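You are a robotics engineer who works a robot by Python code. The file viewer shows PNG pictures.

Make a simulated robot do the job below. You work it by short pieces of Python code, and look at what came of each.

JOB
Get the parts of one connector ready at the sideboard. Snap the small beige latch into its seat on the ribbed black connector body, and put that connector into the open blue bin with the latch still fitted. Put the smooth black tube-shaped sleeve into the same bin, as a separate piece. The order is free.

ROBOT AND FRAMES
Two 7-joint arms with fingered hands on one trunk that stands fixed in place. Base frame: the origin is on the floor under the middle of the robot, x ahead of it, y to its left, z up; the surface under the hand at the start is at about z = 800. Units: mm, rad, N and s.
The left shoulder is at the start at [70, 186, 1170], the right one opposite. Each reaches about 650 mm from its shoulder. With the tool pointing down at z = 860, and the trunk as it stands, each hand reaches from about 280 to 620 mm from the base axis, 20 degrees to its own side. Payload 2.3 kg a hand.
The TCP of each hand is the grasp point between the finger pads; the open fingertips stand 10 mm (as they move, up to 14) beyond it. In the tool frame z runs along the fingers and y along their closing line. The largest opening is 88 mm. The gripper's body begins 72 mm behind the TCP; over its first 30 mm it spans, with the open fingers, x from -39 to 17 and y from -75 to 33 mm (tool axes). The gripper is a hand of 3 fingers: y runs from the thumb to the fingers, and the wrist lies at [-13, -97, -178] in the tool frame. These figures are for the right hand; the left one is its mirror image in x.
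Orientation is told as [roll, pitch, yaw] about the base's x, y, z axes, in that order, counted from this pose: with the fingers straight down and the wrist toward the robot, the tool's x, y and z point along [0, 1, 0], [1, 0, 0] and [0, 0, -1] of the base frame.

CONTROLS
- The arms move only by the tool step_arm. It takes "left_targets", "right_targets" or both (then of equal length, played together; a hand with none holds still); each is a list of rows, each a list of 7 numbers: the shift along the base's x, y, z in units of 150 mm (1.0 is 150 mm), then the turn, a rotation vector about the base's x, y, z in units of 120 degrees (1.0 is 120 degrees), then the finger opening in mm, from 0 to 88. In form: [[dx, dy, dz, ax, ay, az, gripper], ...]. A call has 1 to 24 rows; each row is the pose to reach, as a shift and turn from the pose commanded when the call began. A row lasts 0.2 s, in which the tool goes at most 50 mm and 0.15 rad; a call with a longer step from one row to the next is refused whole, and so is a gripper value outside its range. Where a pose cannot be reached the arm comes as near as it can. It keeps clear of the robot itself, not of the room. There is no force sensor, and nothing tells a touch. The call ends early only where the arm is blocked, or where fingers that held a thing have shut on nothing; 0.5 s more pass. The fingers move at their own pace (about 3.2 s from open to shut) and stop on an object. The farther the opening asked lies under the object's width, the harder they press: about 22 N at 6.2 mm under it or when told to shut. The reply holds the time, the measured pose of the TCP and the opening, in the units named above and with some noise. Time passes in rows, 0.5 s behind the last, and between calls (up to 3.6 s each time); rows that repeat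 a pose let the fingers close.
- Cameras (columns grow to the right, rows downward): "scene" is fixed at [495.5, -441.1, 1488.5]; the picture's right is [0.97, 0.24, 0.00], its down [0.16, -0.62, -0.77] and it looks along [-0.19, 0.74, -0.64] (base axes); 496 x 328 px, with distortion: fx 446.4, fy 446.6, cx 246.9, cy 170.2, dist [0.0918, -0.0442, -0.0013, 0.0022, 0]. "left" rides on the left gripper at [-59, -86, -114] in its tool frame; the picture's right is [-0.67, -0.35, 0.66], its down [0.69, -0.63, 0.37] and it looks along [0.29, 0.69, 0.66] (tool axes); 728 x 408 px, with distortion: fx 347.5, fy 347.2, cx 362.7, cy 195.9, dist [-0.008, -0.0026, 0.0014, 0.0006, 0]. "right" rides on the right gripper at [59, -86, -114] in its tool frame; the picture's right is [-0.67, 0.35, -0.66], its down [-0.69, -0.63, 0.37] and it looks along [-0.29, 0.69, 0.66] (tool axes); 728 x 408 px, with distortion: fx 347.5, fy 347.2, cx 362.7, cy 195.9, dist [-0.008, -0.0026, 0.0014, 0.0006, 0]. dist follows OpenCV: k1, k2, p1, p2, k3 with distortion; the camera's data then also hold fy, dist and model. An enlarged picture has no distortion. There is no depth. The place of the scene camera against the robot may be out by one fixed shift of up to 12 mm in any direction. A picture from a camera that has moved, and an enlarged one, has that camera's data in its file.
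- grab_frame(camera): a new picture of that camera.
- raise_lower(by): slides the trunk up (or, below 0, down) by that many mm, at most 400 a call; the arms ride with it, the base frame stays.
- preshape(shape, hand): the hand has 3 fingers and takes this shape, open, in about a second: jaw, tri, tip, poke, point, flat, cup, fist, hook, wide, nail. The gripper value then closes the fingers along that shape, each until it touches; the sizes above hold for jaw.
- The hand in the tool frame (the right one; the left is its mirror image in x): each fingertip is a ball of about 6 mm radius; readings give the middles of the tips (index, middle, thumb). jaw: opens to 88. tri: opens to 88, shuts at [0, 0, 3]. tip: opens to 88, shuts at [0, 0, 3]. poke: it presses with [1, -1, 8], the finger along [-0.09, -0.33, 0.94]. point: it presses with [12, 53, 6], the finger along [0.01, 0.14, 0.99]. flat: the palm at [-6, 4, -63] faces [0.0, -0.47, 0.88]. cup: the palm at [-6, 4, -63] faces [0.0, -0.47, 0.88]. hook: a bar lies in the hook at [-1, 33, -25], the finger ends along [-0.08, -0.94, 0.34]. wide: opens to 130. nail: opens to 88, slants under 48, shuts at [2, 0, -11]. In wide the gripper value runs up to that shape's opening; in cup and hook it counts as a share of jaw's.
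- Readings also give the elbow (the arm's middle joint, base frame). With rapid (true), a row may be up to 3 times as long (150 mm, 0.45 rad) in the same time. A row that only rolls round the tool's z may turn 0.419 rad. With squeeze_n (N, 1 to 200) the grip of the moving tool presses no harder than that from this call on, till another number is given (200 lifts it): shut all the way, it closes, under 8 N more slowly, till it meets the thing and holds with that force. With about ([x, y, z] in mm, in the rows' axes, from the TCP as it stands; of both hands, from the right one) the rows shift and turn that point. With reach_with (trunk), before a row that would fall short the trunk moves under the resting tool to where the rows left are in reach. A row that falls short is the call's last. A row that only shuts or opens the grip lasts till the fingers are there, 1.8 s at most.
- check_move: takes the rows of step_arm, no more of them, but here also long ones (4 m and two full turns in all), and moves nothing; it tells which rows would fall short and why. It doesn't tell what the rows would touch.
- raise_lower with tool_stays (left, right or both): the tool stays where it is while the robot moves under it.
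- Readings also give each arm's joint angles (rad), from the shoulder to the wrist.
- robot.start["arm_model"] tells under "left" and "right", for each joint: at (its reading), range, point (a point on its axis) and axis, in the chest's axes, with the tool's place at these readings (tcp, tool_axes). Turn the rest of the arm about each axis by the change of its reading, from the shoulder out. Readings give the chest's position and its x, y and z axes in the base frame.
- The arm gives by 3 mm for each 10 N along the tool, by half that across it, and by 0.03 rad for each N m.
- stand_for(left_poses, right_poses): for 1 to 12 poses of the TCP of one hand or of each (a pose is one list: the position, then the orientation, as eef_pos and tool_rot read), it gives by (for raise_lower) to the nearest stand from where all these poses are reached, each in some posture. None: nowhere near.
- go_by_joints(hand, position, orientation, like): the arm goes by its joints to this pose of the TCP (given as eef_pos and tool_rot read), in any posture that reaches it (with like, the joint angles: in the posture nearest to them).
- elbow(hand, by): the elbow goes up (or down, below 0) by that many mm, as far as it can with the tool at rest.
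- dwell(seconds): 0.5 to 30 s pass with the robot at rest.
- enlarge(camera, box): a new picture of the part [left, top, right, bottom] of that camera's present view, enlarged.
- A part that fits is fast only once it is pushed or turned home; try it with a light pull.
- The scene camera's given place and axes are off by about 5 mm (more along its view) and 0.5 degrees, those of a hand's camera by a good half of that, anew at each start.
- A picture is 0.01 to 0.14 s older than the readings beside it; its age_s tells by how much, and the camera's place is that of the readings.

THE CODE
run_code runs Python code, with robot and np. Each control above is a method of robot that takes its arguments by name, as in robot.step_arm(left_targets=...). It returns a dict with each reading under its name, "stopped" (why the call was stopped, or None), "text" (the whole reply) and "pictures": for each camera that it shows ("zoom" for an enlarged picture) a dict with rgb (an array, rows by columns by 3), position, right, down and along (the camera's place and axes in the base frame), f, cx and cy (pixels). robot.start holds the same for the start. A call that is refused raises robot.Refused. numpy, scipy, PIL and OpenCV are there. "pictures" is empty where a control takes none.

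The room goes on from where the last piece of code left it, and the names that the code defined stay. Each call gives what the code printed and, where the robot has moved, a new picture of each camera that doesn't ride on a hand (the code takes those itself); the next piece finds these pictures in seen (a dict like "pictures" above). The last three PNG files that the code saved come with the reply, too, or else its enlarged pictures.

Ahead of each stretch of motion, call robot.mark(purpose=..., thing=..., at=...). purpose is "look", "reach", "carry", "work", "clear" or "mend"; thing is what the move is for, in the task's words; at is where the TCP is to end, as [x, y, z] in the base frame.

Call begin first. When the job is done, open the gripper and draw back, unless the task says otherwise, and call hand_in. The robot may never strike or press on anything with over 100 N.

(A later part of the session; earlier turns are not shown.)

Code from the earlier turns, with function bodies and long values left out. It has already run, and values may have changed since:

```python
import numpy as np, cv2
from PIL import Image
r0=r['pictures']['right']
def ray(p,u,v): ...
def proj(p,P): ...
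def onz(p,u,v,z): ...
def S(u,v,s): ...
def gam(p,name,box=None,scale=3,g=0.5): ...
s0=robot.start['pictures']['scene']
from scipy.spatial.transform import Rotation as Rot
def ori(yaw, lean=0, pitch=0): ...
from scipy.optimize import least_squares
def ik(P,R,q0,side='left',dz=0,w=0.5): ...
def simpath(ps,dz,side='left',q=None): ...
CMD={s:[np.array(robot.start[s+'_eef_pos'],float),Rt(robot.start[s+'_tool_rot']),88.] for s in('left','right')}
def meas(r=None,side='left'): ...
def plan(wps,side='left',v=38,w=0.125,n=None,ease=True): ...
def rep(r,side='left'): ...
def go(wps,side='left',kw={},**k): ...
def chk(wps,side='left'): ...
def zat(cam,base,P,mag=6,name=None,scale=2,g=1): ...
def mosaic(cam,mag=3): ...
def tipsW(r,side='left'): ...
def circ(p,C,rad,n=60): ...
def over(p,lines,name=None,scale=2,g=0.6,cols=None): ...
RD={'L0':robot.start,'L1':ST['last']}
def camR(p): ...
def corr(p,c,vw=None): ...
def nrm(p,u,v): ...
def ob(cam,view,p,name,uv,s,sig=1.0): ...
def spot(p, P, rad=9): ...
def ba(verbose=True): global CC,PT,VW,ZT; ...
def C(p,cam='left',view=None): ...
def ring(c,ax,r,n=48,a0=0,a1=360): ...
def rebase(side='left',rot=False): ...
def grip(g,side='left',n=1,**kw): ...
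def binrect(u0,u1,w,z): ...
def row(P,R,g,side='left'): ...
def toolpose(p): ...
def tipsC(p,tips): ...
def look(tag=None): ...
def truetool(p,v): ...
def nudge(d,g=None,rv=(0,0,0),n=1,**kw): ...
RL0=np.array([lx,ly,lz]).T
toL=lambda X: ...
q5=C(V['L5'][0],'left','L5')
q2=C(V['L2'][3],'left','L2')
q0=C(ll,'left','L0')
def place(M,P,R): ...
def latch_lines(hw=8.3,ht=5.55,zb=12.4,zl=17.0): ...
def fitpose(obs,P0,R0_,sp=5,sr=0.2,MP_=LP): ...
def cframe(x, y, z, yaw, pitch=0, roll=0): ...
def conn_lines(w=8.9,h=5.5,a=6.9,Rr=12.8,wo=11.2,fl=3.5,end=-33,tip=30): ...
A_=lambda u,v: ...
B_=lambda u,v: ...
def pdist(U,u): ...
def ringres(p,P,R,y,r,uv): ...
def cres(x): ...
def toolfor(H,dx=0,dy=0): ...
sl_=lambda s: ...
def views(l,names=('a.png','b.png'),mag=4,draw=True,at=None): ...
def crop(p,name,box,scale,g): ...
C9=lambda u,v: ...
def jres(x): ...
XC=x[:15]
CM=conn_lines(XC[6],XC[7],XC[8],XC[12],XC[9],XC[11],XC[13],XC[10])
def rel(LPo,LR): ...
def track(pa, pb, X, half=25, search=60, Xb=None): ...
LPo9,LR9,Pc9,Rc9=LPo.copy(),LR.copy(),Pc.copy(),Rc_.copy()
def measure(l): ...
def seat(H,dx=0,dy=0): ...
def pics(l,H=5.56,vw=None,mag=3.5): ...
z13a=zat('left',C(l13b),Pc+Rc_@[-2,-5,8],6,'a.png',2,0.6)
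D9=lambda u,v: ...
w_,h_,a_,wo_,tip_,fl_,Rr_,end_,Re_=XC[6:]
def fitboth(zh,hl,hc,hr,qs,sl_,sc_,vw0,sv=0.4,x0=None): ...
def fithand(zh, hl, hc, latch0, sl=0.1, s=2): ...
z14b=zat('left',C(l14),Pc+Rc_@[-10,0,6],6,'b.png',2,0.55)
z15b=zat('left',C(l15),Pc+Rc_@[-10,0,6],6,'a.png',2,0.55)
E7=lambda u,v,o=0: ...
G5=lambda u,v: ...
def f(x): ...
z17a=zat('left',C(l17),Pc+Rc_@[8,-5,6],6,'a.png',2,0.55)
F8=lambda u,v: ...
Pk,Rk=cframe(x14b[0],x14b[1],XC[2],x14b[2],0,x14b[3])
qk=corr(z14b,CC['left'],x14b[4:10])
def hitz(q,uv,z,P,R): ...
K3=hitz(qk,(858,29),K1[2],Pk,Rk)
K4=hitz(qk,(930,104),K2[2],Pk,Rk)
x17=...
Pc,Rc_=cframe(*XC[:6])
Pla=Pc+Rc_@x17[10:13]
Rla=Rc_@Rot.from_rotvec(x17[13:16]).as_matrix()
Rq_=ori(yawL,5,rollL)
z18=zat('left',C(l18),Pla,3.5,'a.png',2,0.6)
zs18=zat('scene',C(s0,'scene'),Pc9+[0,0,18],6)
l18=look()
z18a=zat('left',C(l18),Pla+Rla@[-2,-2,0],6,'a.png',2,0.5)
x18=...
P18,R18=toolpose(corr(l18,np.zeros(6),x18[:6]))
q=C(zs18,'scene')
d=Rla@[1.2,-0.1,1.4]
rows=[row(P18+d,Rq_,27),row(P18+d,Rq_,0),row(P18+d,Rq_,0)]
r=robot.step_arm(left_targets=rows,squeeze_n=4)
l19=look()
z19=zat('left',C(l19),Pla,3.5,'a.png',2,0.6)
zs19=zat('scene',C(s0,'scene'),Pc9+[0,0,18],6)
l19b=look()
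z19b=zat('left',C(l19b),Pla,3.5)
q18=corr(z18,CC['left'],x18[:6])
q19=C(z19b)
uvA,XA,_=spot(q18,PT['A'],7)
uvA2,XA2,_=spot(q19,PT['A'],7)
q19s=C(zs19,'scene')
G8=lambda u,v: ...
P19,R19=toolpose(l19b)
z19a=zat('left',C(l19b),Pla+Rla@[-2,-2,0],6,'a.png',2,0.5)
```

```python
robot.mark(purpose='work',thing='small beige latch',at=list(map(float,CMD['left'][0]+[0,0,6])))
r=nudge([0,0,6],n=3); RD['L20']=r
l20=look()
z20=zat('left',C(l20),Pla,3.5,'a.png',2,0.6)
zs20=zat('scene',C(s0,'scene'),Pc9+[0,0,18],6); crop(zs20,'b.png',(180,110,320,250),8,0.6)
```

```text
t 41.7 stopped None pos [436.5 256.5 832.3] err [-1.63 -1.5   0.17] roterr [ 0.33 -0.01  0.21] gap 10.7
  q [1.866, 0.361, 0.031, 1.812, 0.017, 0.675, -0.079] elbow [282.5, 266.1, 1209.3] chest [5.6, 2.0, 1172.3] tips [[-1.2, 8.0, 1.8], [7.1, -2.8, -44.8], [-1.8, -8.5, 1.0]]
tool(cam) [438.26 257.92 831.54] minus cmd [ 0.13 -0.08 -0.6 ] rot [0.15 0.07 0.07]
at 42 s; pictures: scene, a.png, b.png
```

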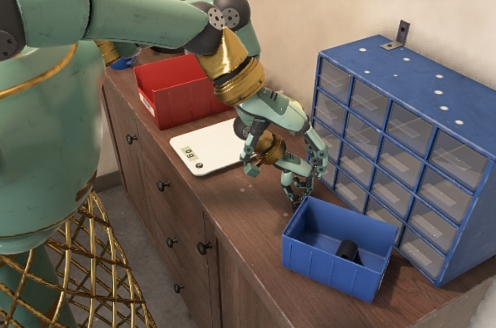

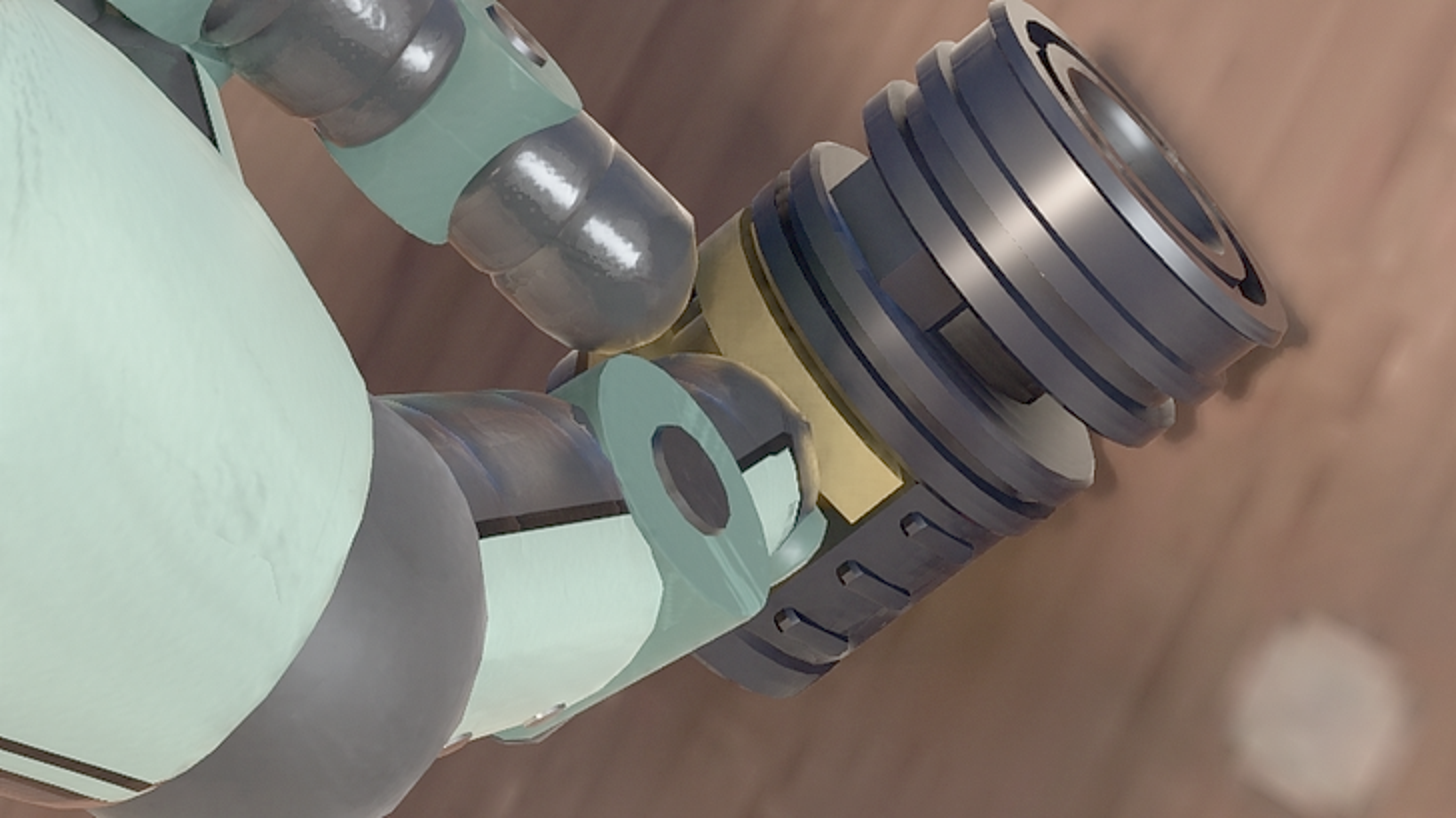

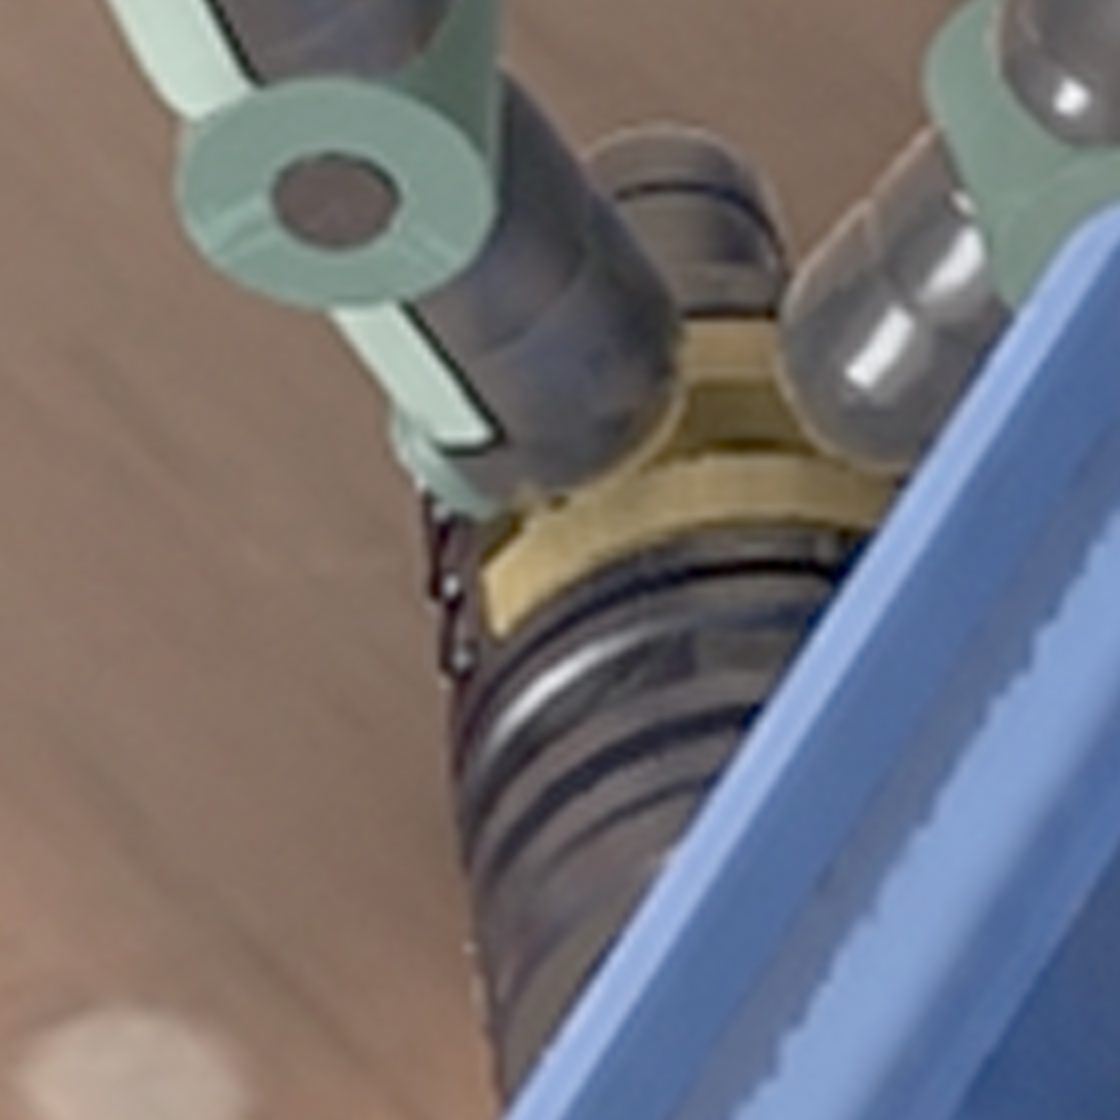

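```python
def hitL(q,uv,y):
    o,d=ray(q,*uv); o=toL(o); d=RL0.T@d; return (o+d*(y-o[1])/d[1])[[0,2]]
def cfit(Pts):
    Pts=np.array(Pts); s=least_squares(lambda c:np.hypot(Pts[:,0]-c[0],Pts[:,1]-c[1])-c[2],[0,6,12]); print(s.x,s.fun.round(2))
# L5, top-face vertices of the outer arc
for q,y,pts in ((q5,6.5,[(1013,546),(999,470),(970,381),(934,294),(891,218),(846,156),(800,111),(757,85),(721,80)]),(q5,-2.6,[(790,627),(775,548),(747,458),(713,378),(673,303),(629,233),(586,187),(545,157),(513,150)])):
    Pts=[hitL(q,S(*u,2),y) for u in pts]; print(np.array(Pts).round(2).tolist()); cfit(Pts+[(11.64,0)])
Pts=[hitL(q0,G5(*u),-6.5) for u in ((672,121),(762,152),(836,200),(890,262),(925,340),(922,420),(890,510),(835,585),(762,648),(675,693))]; print(np.array(Pts).round(2).tolist()); cfit(Pts)
Pts=[hitL(q0,G5(*u),-6.2) for u in ((600,242),(660,265),(710,305),(745,360),(750,420),(725,480),(670,550),(604,598))]; print(np.array(Pts).round(2).tolist()); cfit(Pts)
for u in ((767,248),(726,281)): print(hitL(q2,S(*u,2),-6.5))
for u in ((921,357),(882,389)): print(hitL(q2,S(*u,2),6.5))
for u in ((918,581),(872,543)): print(hitL(q5,S(*u,2),2.6))
l20=look(); z20a=zat('left',C(l20),Pla+Rla@[-2,-4,0],6,'a.png',2,0.5)
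```

```text
[[-11.71, -0.04], [-10.11, -2.63], [-7.64, -4.86], [-4.81, -6.57], [-1.7, -7.37], [1.44, -7.42], [4.56, -6.61], [7.42, -5.04], [9.73, -2.86]]
[-0.05  5.37 12.83] [ 0.02  0.02 -0.1   0.02  0.02  0.05  0.   -0.02 -0.05  0.03]
[[-11.62, -0.04], [-10.02, -2.76], [-7.6, -5.05], [-4.94, -6.45], [-1.92, -7.2], [1.36, -7.43], [4.49, -6.56], [7.47, -4.99], [9.77, -2.86]]
[-0.05  5.44 12.86] [-0.06  0.04  0.06 -0.01 -0.09  0.08 -0.04 -0.01 -0.01  0.03]
[[11.64, 0.05], [9.85, -2.58], [7.47, -4.71], [4.66, -6.25], [1.34, -7.23], [-1.85, -7.13], [-5.29, -6.21], [-8.03, -4.64], [-10.21, -2.55], [-11.63, -0.06]]
[-0.12  5.74 12.99] [ 0.08 -0.01 -0.07 -0.09  0.06 -0.01  0.03  0.05  0.07 -0.11]
[[7.21, 2.21], [5.94, 0.45], [4.03, -1.01], [1.61, -2.03], [-0.85, -2.17], [-3.15, -1.45], [-5.72, 0.15], [-7.35, 2.06]]
[-0.07  6.15  8.29] [-0.01 -0.   -0.03  0.06  0.07 -0.09 -0.05  0.05]
[-11.61  -0.01]
[-8.19  1.81]
[-11.67   0.03]
[-8.52  1.95]
[-11.67  -0.  ]
[-8.88  1.39]
tool(cam) [438.26 257.92 831.54] minus cmd [ 0.13 -0.08 -0.6 ] rot [0.15 0.07 0.07]
at 42 s; pictures: a.png
```

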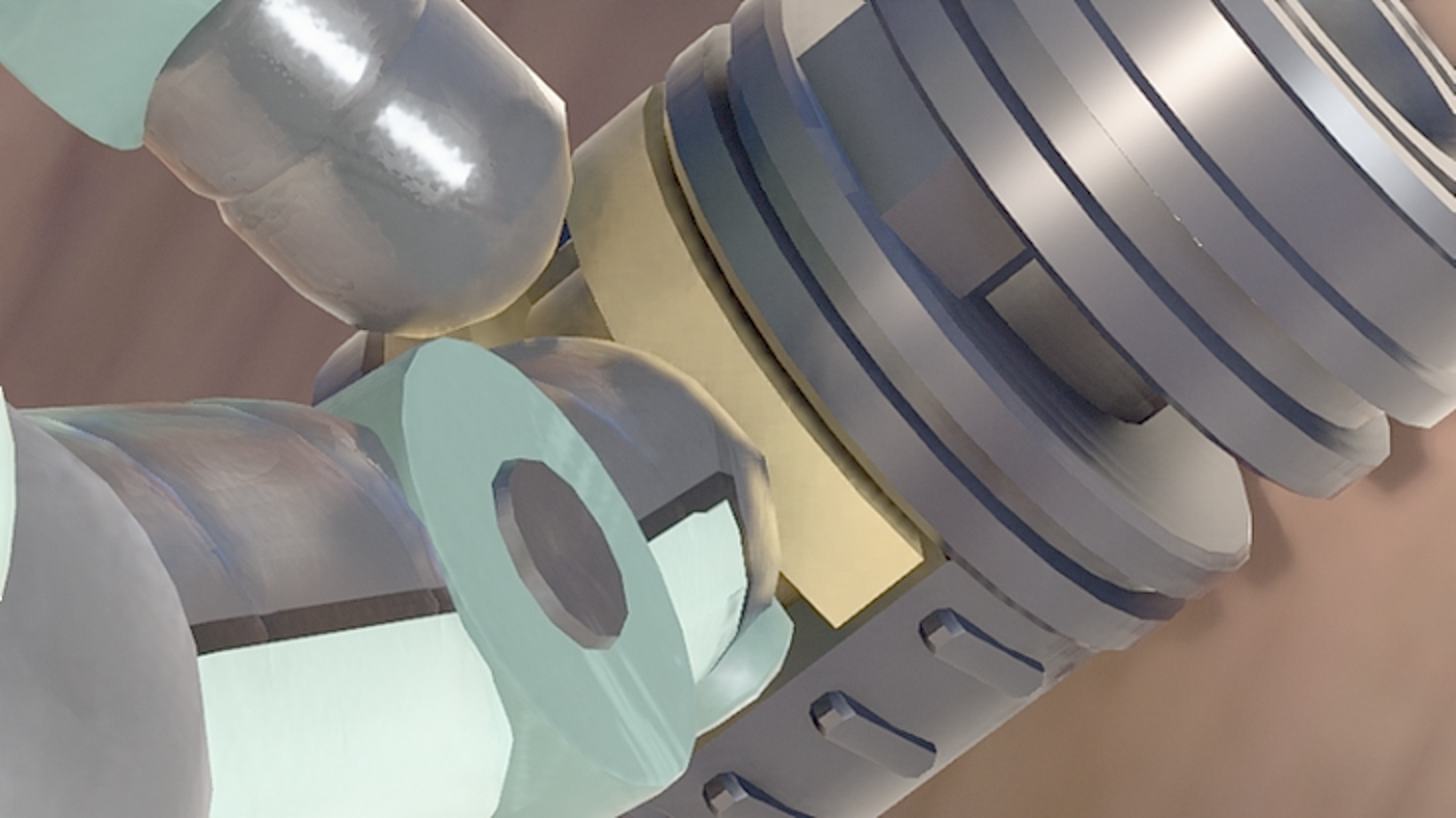

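```python
X0=np.array([-11.64,-6.5,6.5])
for nm,q,(P,R) in (('14',qk,(Pk,Rk)),('18',corr(z18a,CC['left'],x18[:6]),(Pc,Rc_)),('20',C(z20a),(Pc,Rc_))):
    print(nm,[(2*(proj(q,P+R@(X0+e))[0]-proj(q,P+R@X0)[0])).round(1).tolist() for e in np.eye(3)])
def cut(p,u,v,hw=55):
    a=np.asarray(p['rgb']); M=np.array([[1/4,0,u/2-hw],[0,1/4,v/2-hw]])
    b=cv2.warpAffine(a,M,(hw*8,hw*8),flags=cv2.INTER_CUBIC|cv2.WARP_INVERSE_MAP)
    return ((b/255.)**0.5*255).astype(np.uint8)
T_=[cut(z14b,876,344),cut(z15b,879,411),cut(z17a,738,719),cut(z18a,927,596),cut(z19a,977,577),cut(z20a,924,558)]
Image.fromarray(np.vstack([np.hstack(T_[:3]),np.hstack(T_[3:])])).save('a.png')
T_=[cut(z13a,690,160),cut(z17a,650,170),cut(z18a,640,110),cut(z20a,660,110)]
Image.fromarray(np.hstack(T_)).save('b.png')
```

```text
14 [[-13.3, -22.9], [-21.5, 16.3], [-13.1, -6.6]]
18 [[-12.7, -23.8], [-22.6, 17.6], [-15.4, -7.8]]
20 [[-13.0, -23.7], [-22.2, 16.9], [-14.4, -7.1]]
at 42 s; pictures: a.png, b.png
```

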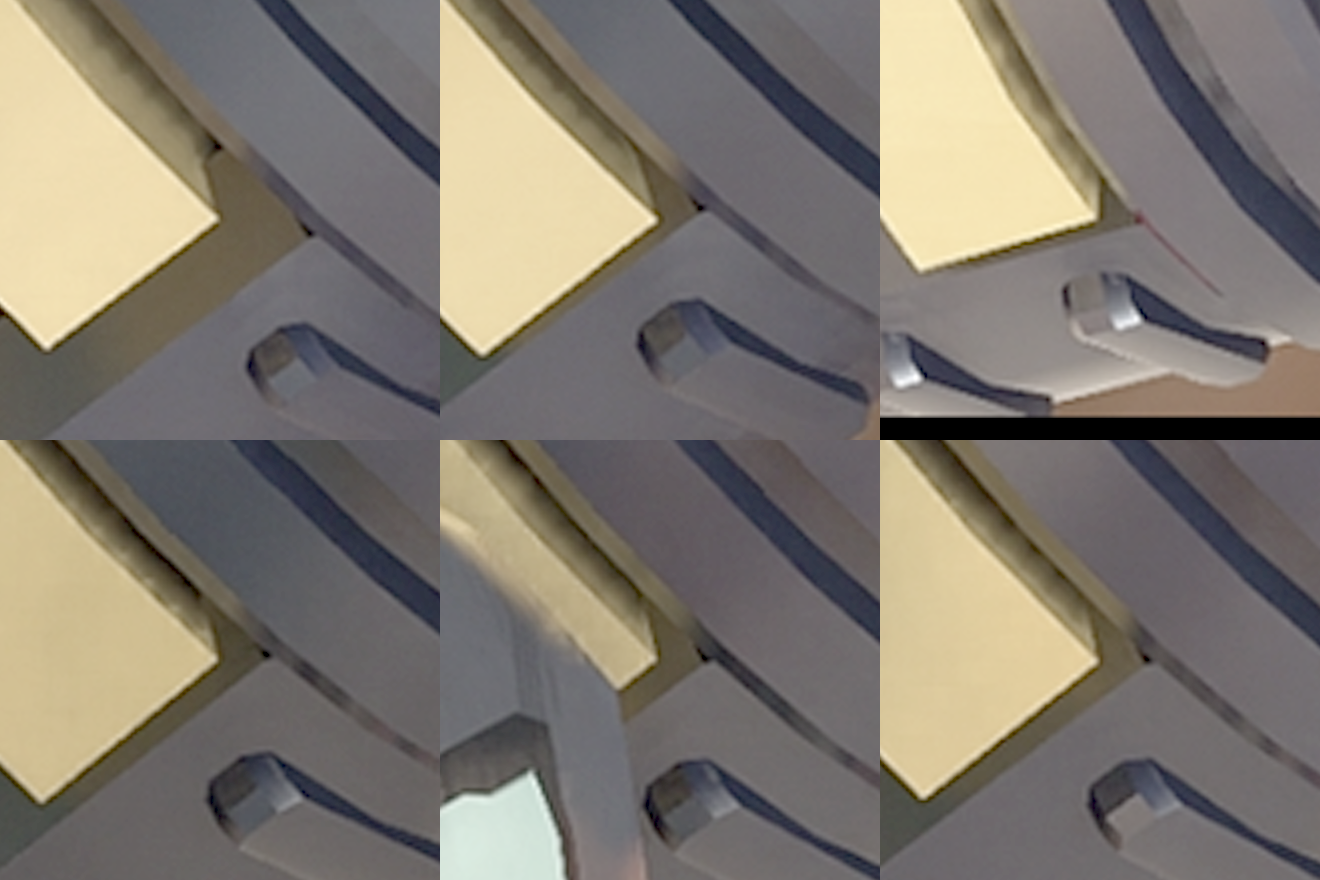

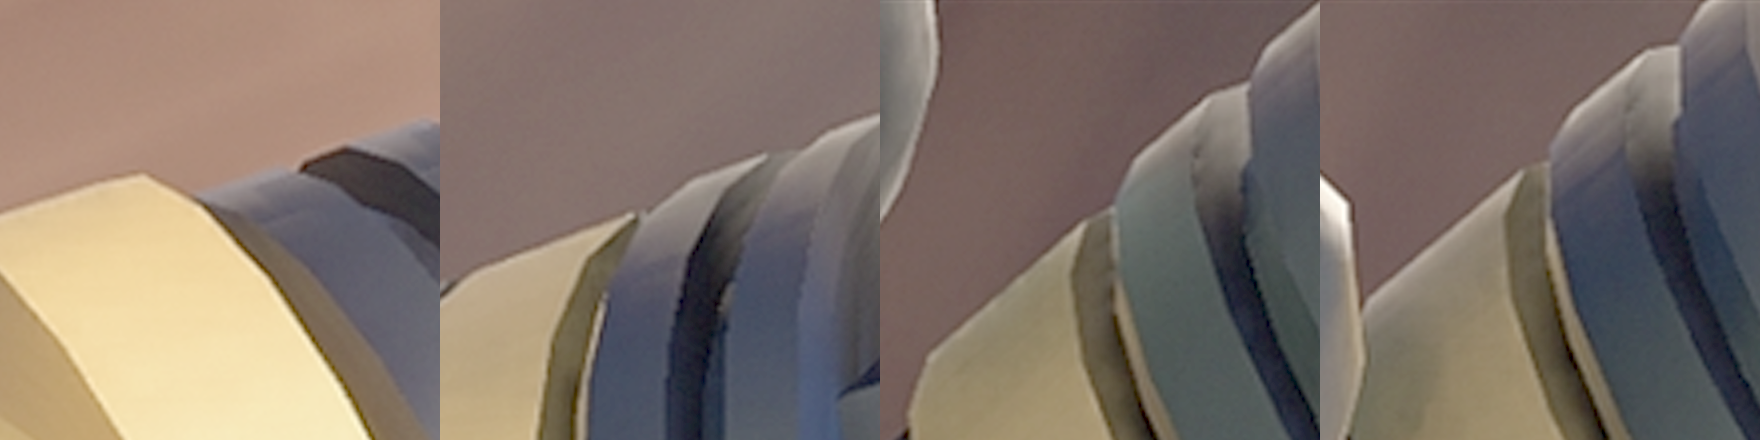

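```python
Pc=Pc+Rc_@[-0.4,-1.5,0]; Pc[2]=XC[2]; XC[0],XC[1],XC[5]=Pc[0],Pc[1],-1; Pc,Rc_=cframe(*XC[:6])
Rg2=ori(16.3,4,12); Pg2=Pc+Rc_@[0,-9.8,-0.3]-Rg2@[0,-0.3,2.6]; print(Pg2)
robot.mark(purpose='reach',thing='ribbed black connector body',at=list(map(float,Pg2)))
Pn,Rn,_=CMD['left']; rv=Rot.from_matrix(Rg2@Rn.T).as_rotvec()
rows=[]
for s_,z in ((0.1,833),(0.3,834),(0.55,834),(0.8,832),(1,827),(1,821),(1,Pg2[2])):
    X=Pn+(Pg2-Pn)*s_; X[2]=z; rows.append(row(X,sl_(s_),36))
r=robot.step_arm(left_targets=rows,squeeze_n=9); CMD['left']=[Pg2,Rg2,36.]; rep(r); RD['L21']=r
l21=look()
z21=zat('left',C(l21),Pc+Rc_@[0,-8,3],3.5); over(C(z21),place(CM,Pc,Rc_),'a.png',2,0.6)
zs21=zat('scene',C(s0,'scene'),Pc9+[0,0,18],6); q=C(zs21,'scene')
Image.fromarray(over(q,place(CM,Pc,Rc_)+[circ(q,Pg2+Rg2@t,6) for t in([0,24,2.6],[0,-24.5,2.2])],None,7,0.6)[770:1890,1120:2240]).save('b.png')
```

```text
[442.25 247.81 815.89]
t 43.5 stopped None pos [441.1 246.9 815.7] err [-1.15 -0.91 -0.19] roterr [ 0.14 -0.02 -0.12] gap 35.9
  q [1.833, 0.267, 0.003, 1.527, 0.106, 0.147, -0.084] elbow [289.2, 247.0, 1205.7] chest [5.9, 2.2, 1172.3] tips [[-0.4, 24.1, 2.5], [7.0, -3.2, -40.4], [-0.1, -24.5, 3.9]]
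tool(cam) [442.7  246.37 817.28] minus cmd [ 0.45 -1.45  1.39] rot [-0.01  0.15 -0.14]
at 44 s; pictures: scene, a.png, b.png
```

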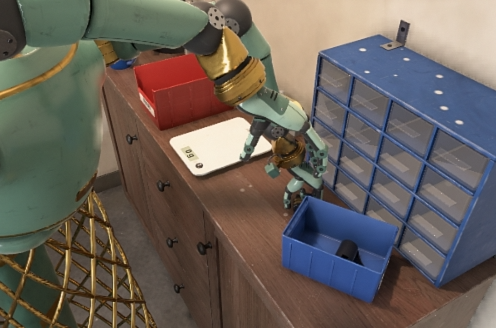

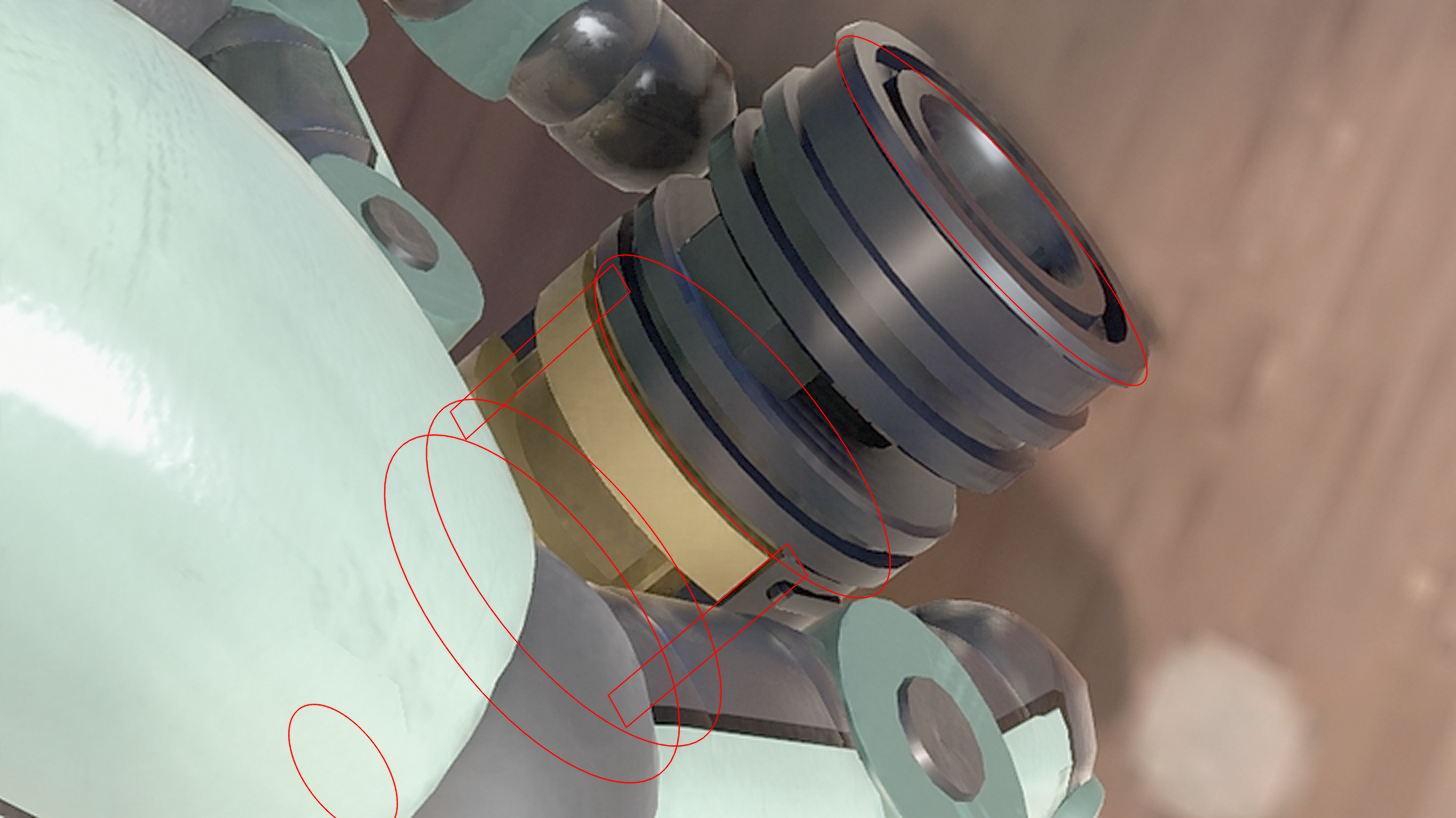

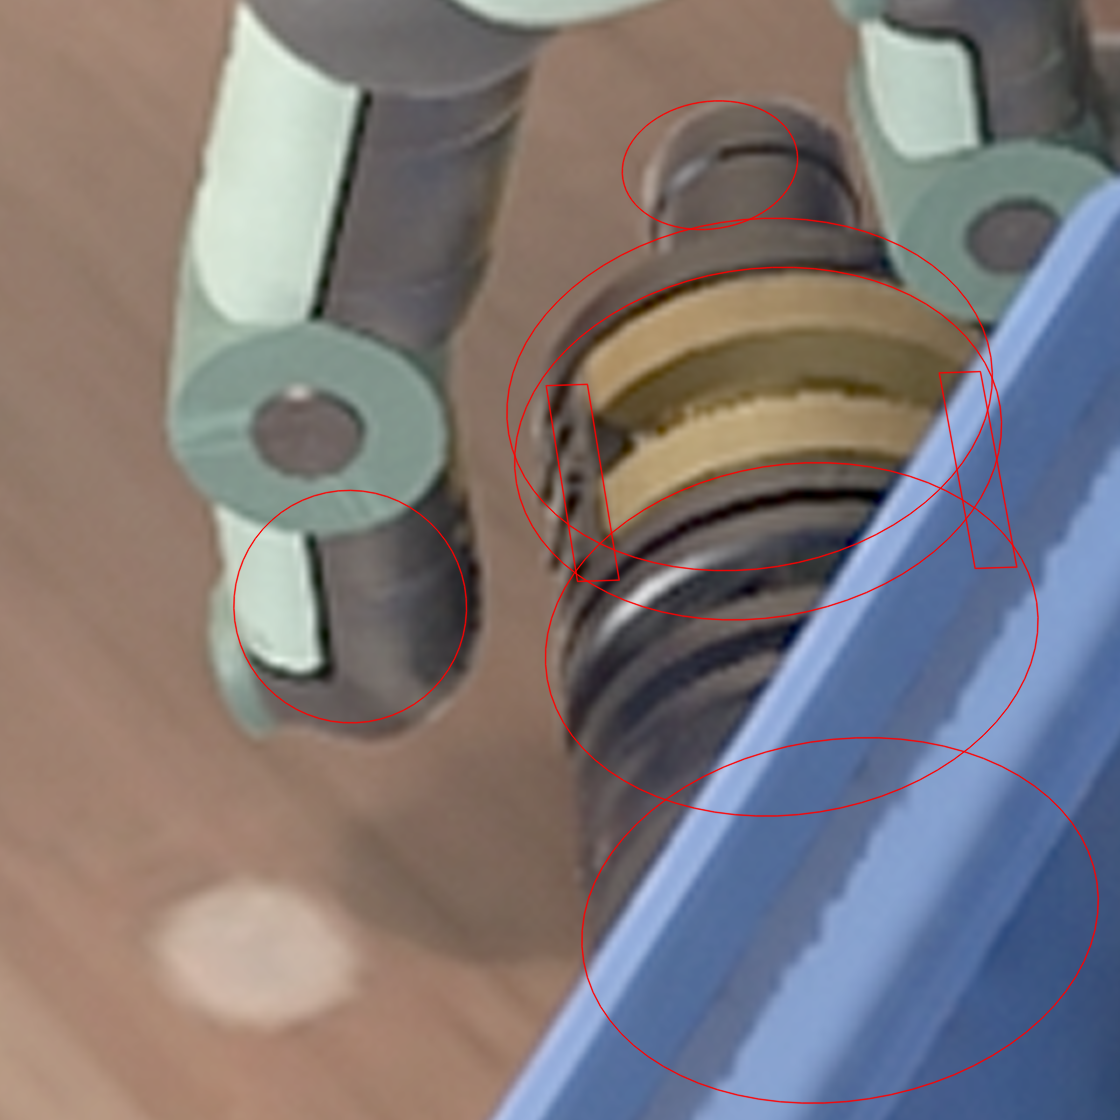

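```python
Pg3=Pg2+Rc_@[0.4,0.3,-0.5]
r=robot.step_arm(left_targets=[row(Pg3,Rg2,0),row(Pg3,Rg2,0)],squeeze_n=8); CMD['left']=[Pg3,Rg2,0.]; rep(r); RD['L22']=r
l22=look()
z22=zat('left',C(l22),toolpose(l22)[0],3.5,'a.png',2,0.6)
zs22=zat('scene',C(s0,'scene'),Pc9+[0,0,18],6); crop(zs22,'b.png',(160,110,320,270),7,0.6)
```

```text
t 44.9 stopped None pos [441.3 247.7 814.3] err [-1.26 -0.52 -1.1 ] roterr [ 0.14 -0.02 -0.12] gap 23.1
  q [1.827, 0.271, 0.005, 1.522, 0.105, 0.147, -0.086] elbow [288.3, 246.6, 1207.1] chest [6.0, 2.1, 1172.3] tips [[0.6, 16.4, 2.8], [6.6, -2.3, -44.2], [-0.1, -18.3, 2.0]]
tool(cam) [443.03 247.46 815.97] minus cmd [ 0.47 -0.75  0.58] rot [ 0.03  0.09 -0.12]
at 45 s; pictures: scene, a.png, b.png
```

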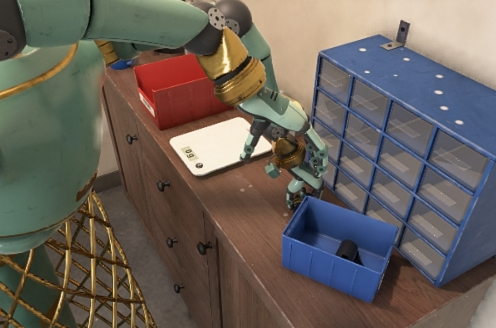

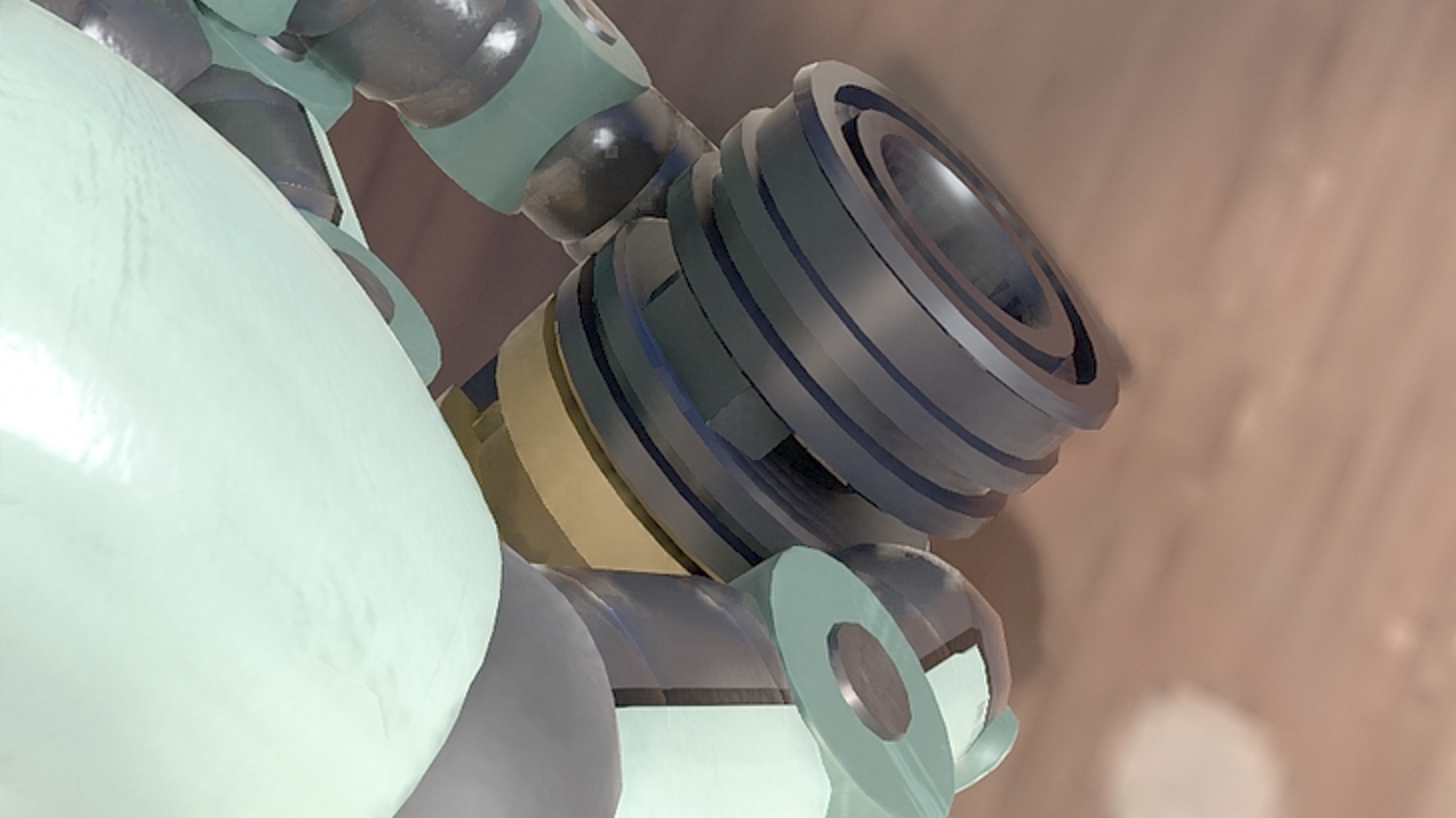

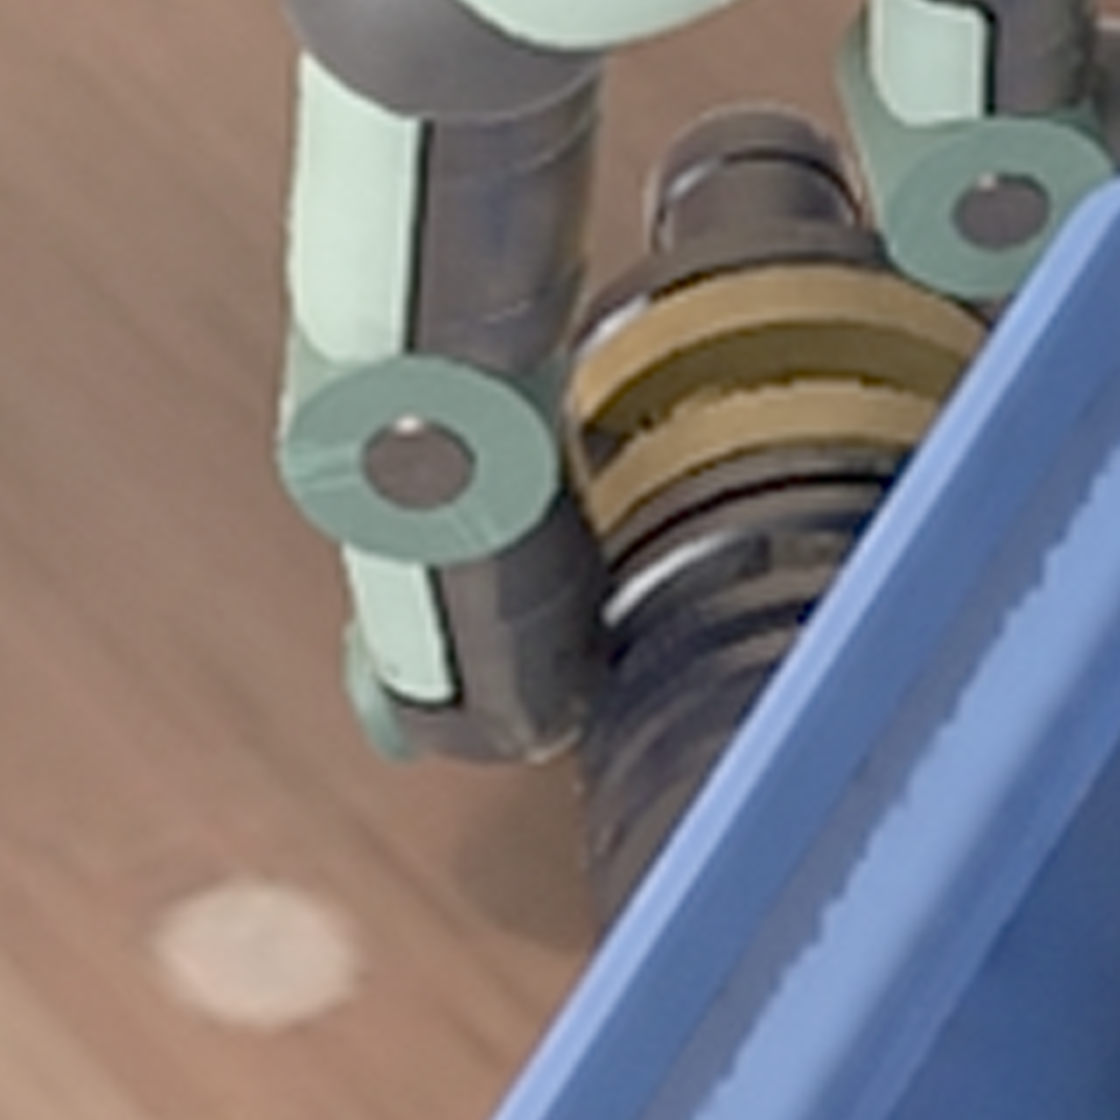

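```python
bu=PT['r3']-PT['r2']; bu[2]=0; bu/=np.linalg.norm(bu); bv=np.array([-bu[1],bu[0],0]); b0=(PT['r1']+PT['r2'])/2; b0[2]=0
rb=zat('right',r0,[525,125,850],2); print('sleeve end',[(onz(C(rb,'right'),*S(728,505,2),820.3)-b0)@e for e in(bu,bv)])
Pd=b0+bu*47+bv*(-10)+[0,0,819.2]; Rd=ori(-13.8,4,13); print(Pd)
Ph=Pd+[0,0,45]
wps=[(Pg3+[-2,2,50],ori(14,4,12),0),(Pg3+[1,-12,108],ori(6,4,12),0),(Pd+bv*14+[0,0,106],ori(-10,4,13),0),(Ph,Rd,0)]
rows=plan(wps,v=28); ck=robot.check_move(left_targets=rows+[row(Pd,Rd,0),row(Pd+[0,0,110],Rd,30)]); print(len(rows),ck['text'])
for x in rows:
    X=Pg3+np.array(x[:3])*150; print((round((X-b0)@bu), round((X-b0)@bv),round(X[2])),end=' ')
if 'every row' in ck['text']:
    robot.mark(purpose='carry',thing='ribbed black connector with the latch fitted',at=list(map(float,Pd)))
    r=go(wps,v=28)
    l23=look(); gam(l23,'a.png',None,2,0.65)
    z23=zat('left',C(l23),toolpose(l23)[0],3.5,'b.png',2,0.55)
    rb=zat('right',r0,[525,125,850],2,'c.png')
```

```text
sleeve end [np.float64(104.36511285077653), np.float64(-33.750933757153106)]
[489.16 129.18 819.2 ]
12 every row is in reach
left fingertips at the last pose, as now bent (base frame): [[502.0, 125.0, 923.0], [496.0, 136.0, 973.0], [470.0, 133.0, 932.0]]
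(-27, 95, 822) (-29, 96, 842) (-29, 96, 870) (-27, 91, 904) (-23, 83, 923) (-8, 65, 924) (18, 39, 925) (40, 15, 925) (48, 1, 924) (49, -6, 899) (48, -10, 873) (47, -10, 864) 12 rows
t 47.8 stopped None pos [486.4 130.2 863.3] err [-2.76  1.02 -0.9 ] roterr [ 0.31 -0.04  0.04] gap 23.5
  q [1.874, 0.051, 0.166, 1.272, -0.028, -0.209, -0.234] elbow [293.4, 193.7, 1218.8] chest [6.8, 0.8, 1171.4] tips [[0.6, 16.4, 2.8], [6.8, -2.1, -49.7], [-0.1, -18.3, 2.0]]
tool(cam) [487.92 129.56 863.68] minus cmd [-1.24  0.39 -0.52] rot [ 0.3  -0.01  0.09]
at 48 s; pictures: scene, a.png, b.png, c.png
```

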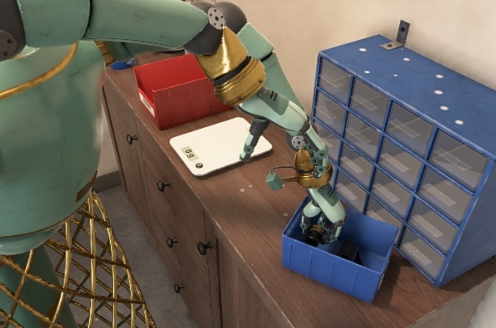

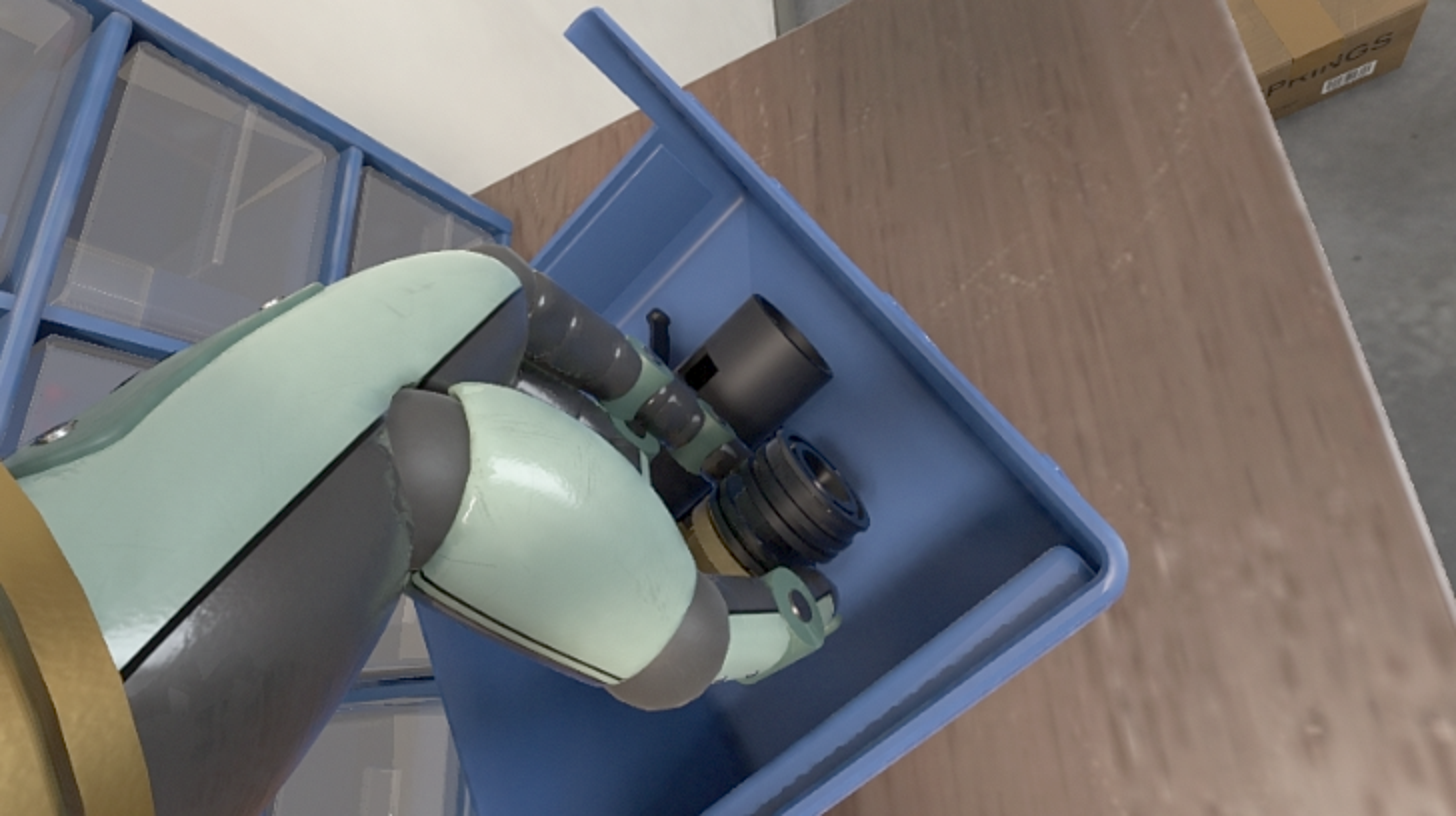

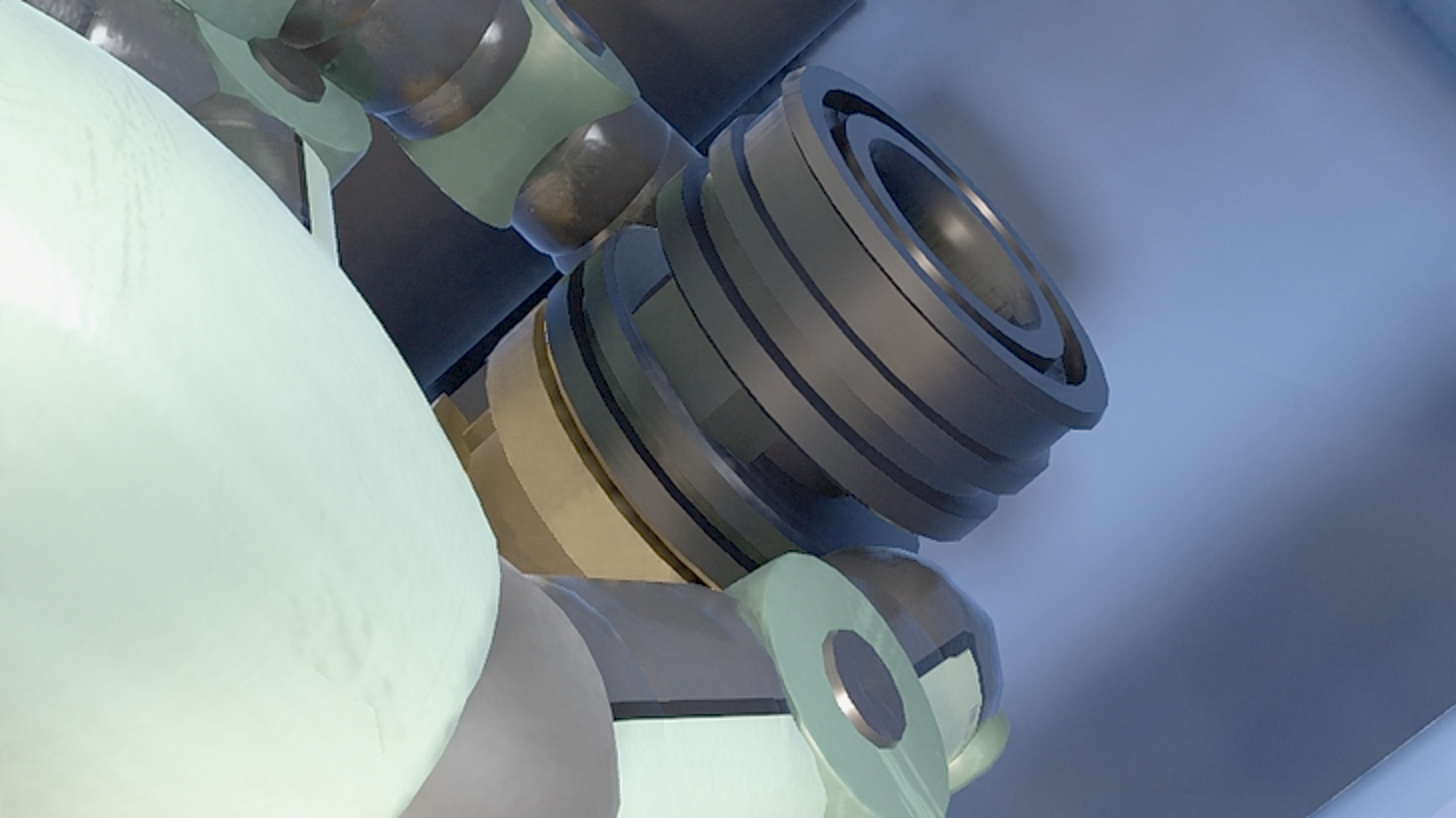

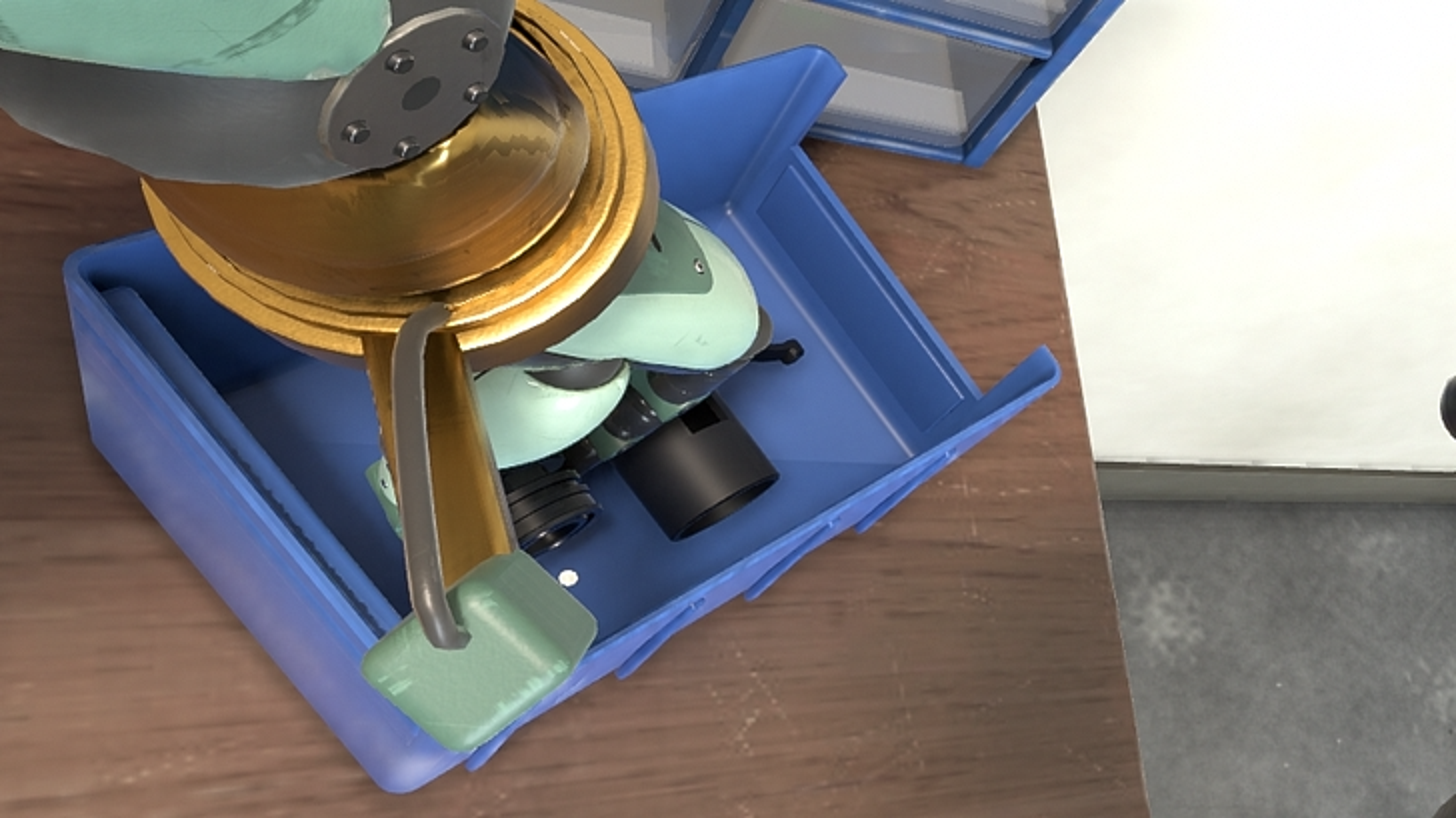

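```python
Pd=Pd+bu*1.5+[0,0,-0.3]
robot.mark(purpose='carry',thing='ribbed black connector with the latch fitted',at=list(map(float,Pd)))
rows=[row(Pd+[0,0,dz],Rd,0) for dz in (34,20,9,2.5,0)]
r=robot.step_arm(left_targets=rows); CMD['left']=[Pd,Rd,0.]; rep(r)
Pe=np.array([400,215,985.])
robot.mark(purpose='clear',thing='ribbed black connector with the latch fitted',at=list(map(float,Pe)))
r=grip(31)
l24=look(); gam(l24,'a.png',None,2,0.65)
z24=zat('left',C(l24),toolpose(l24)[0],3.5,'b.png',2,0.55)
rb=zat('right',r0,[525,125,850],2,'c.png')
```

```text
t 49.8 stopped None pos [488.6 128.8 820.5] err [-2.02 -0.02  1.6 ] roterr [ 0.31 -0.04  0.04] gap 23.5
  q [1.696, 0.045, 0.18, 1.119, -0.035, -0.187, -0.251] elbow [297.9, 191.3, 1174.7] chest [7.0, 0.8, 1171.4] tips [[0.6, 16.4, 2.8], [6.8, -2.1, -49.7], [-0.1, -18.3, 2.0]]
t 51.1 stopped None pos [488.7 128.8 820.5] err [-1.92 -0.02  1.6 ] roterr [ 0.31 -0.04  0.04] gap 31.1
  q [1.696, 0.047, 0.18, 1.117, -0.035, -0.187, -0.251] elbow [297.9, 191.3, 1174.7] chest [7.0, 0.8, 1171.4] tips [[0.4, 21.5, 3.1], [8.1, -3.1, -42.6], [0.5, -20.8, 2.5]]
tool(cam) [489.54 128.25 819.83] minus cmd [-1.08 -0.57  0.93] rot [0.2  0.06 0.11]
at 51 s; pictures: scene, a.png, b.png, c.png
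```

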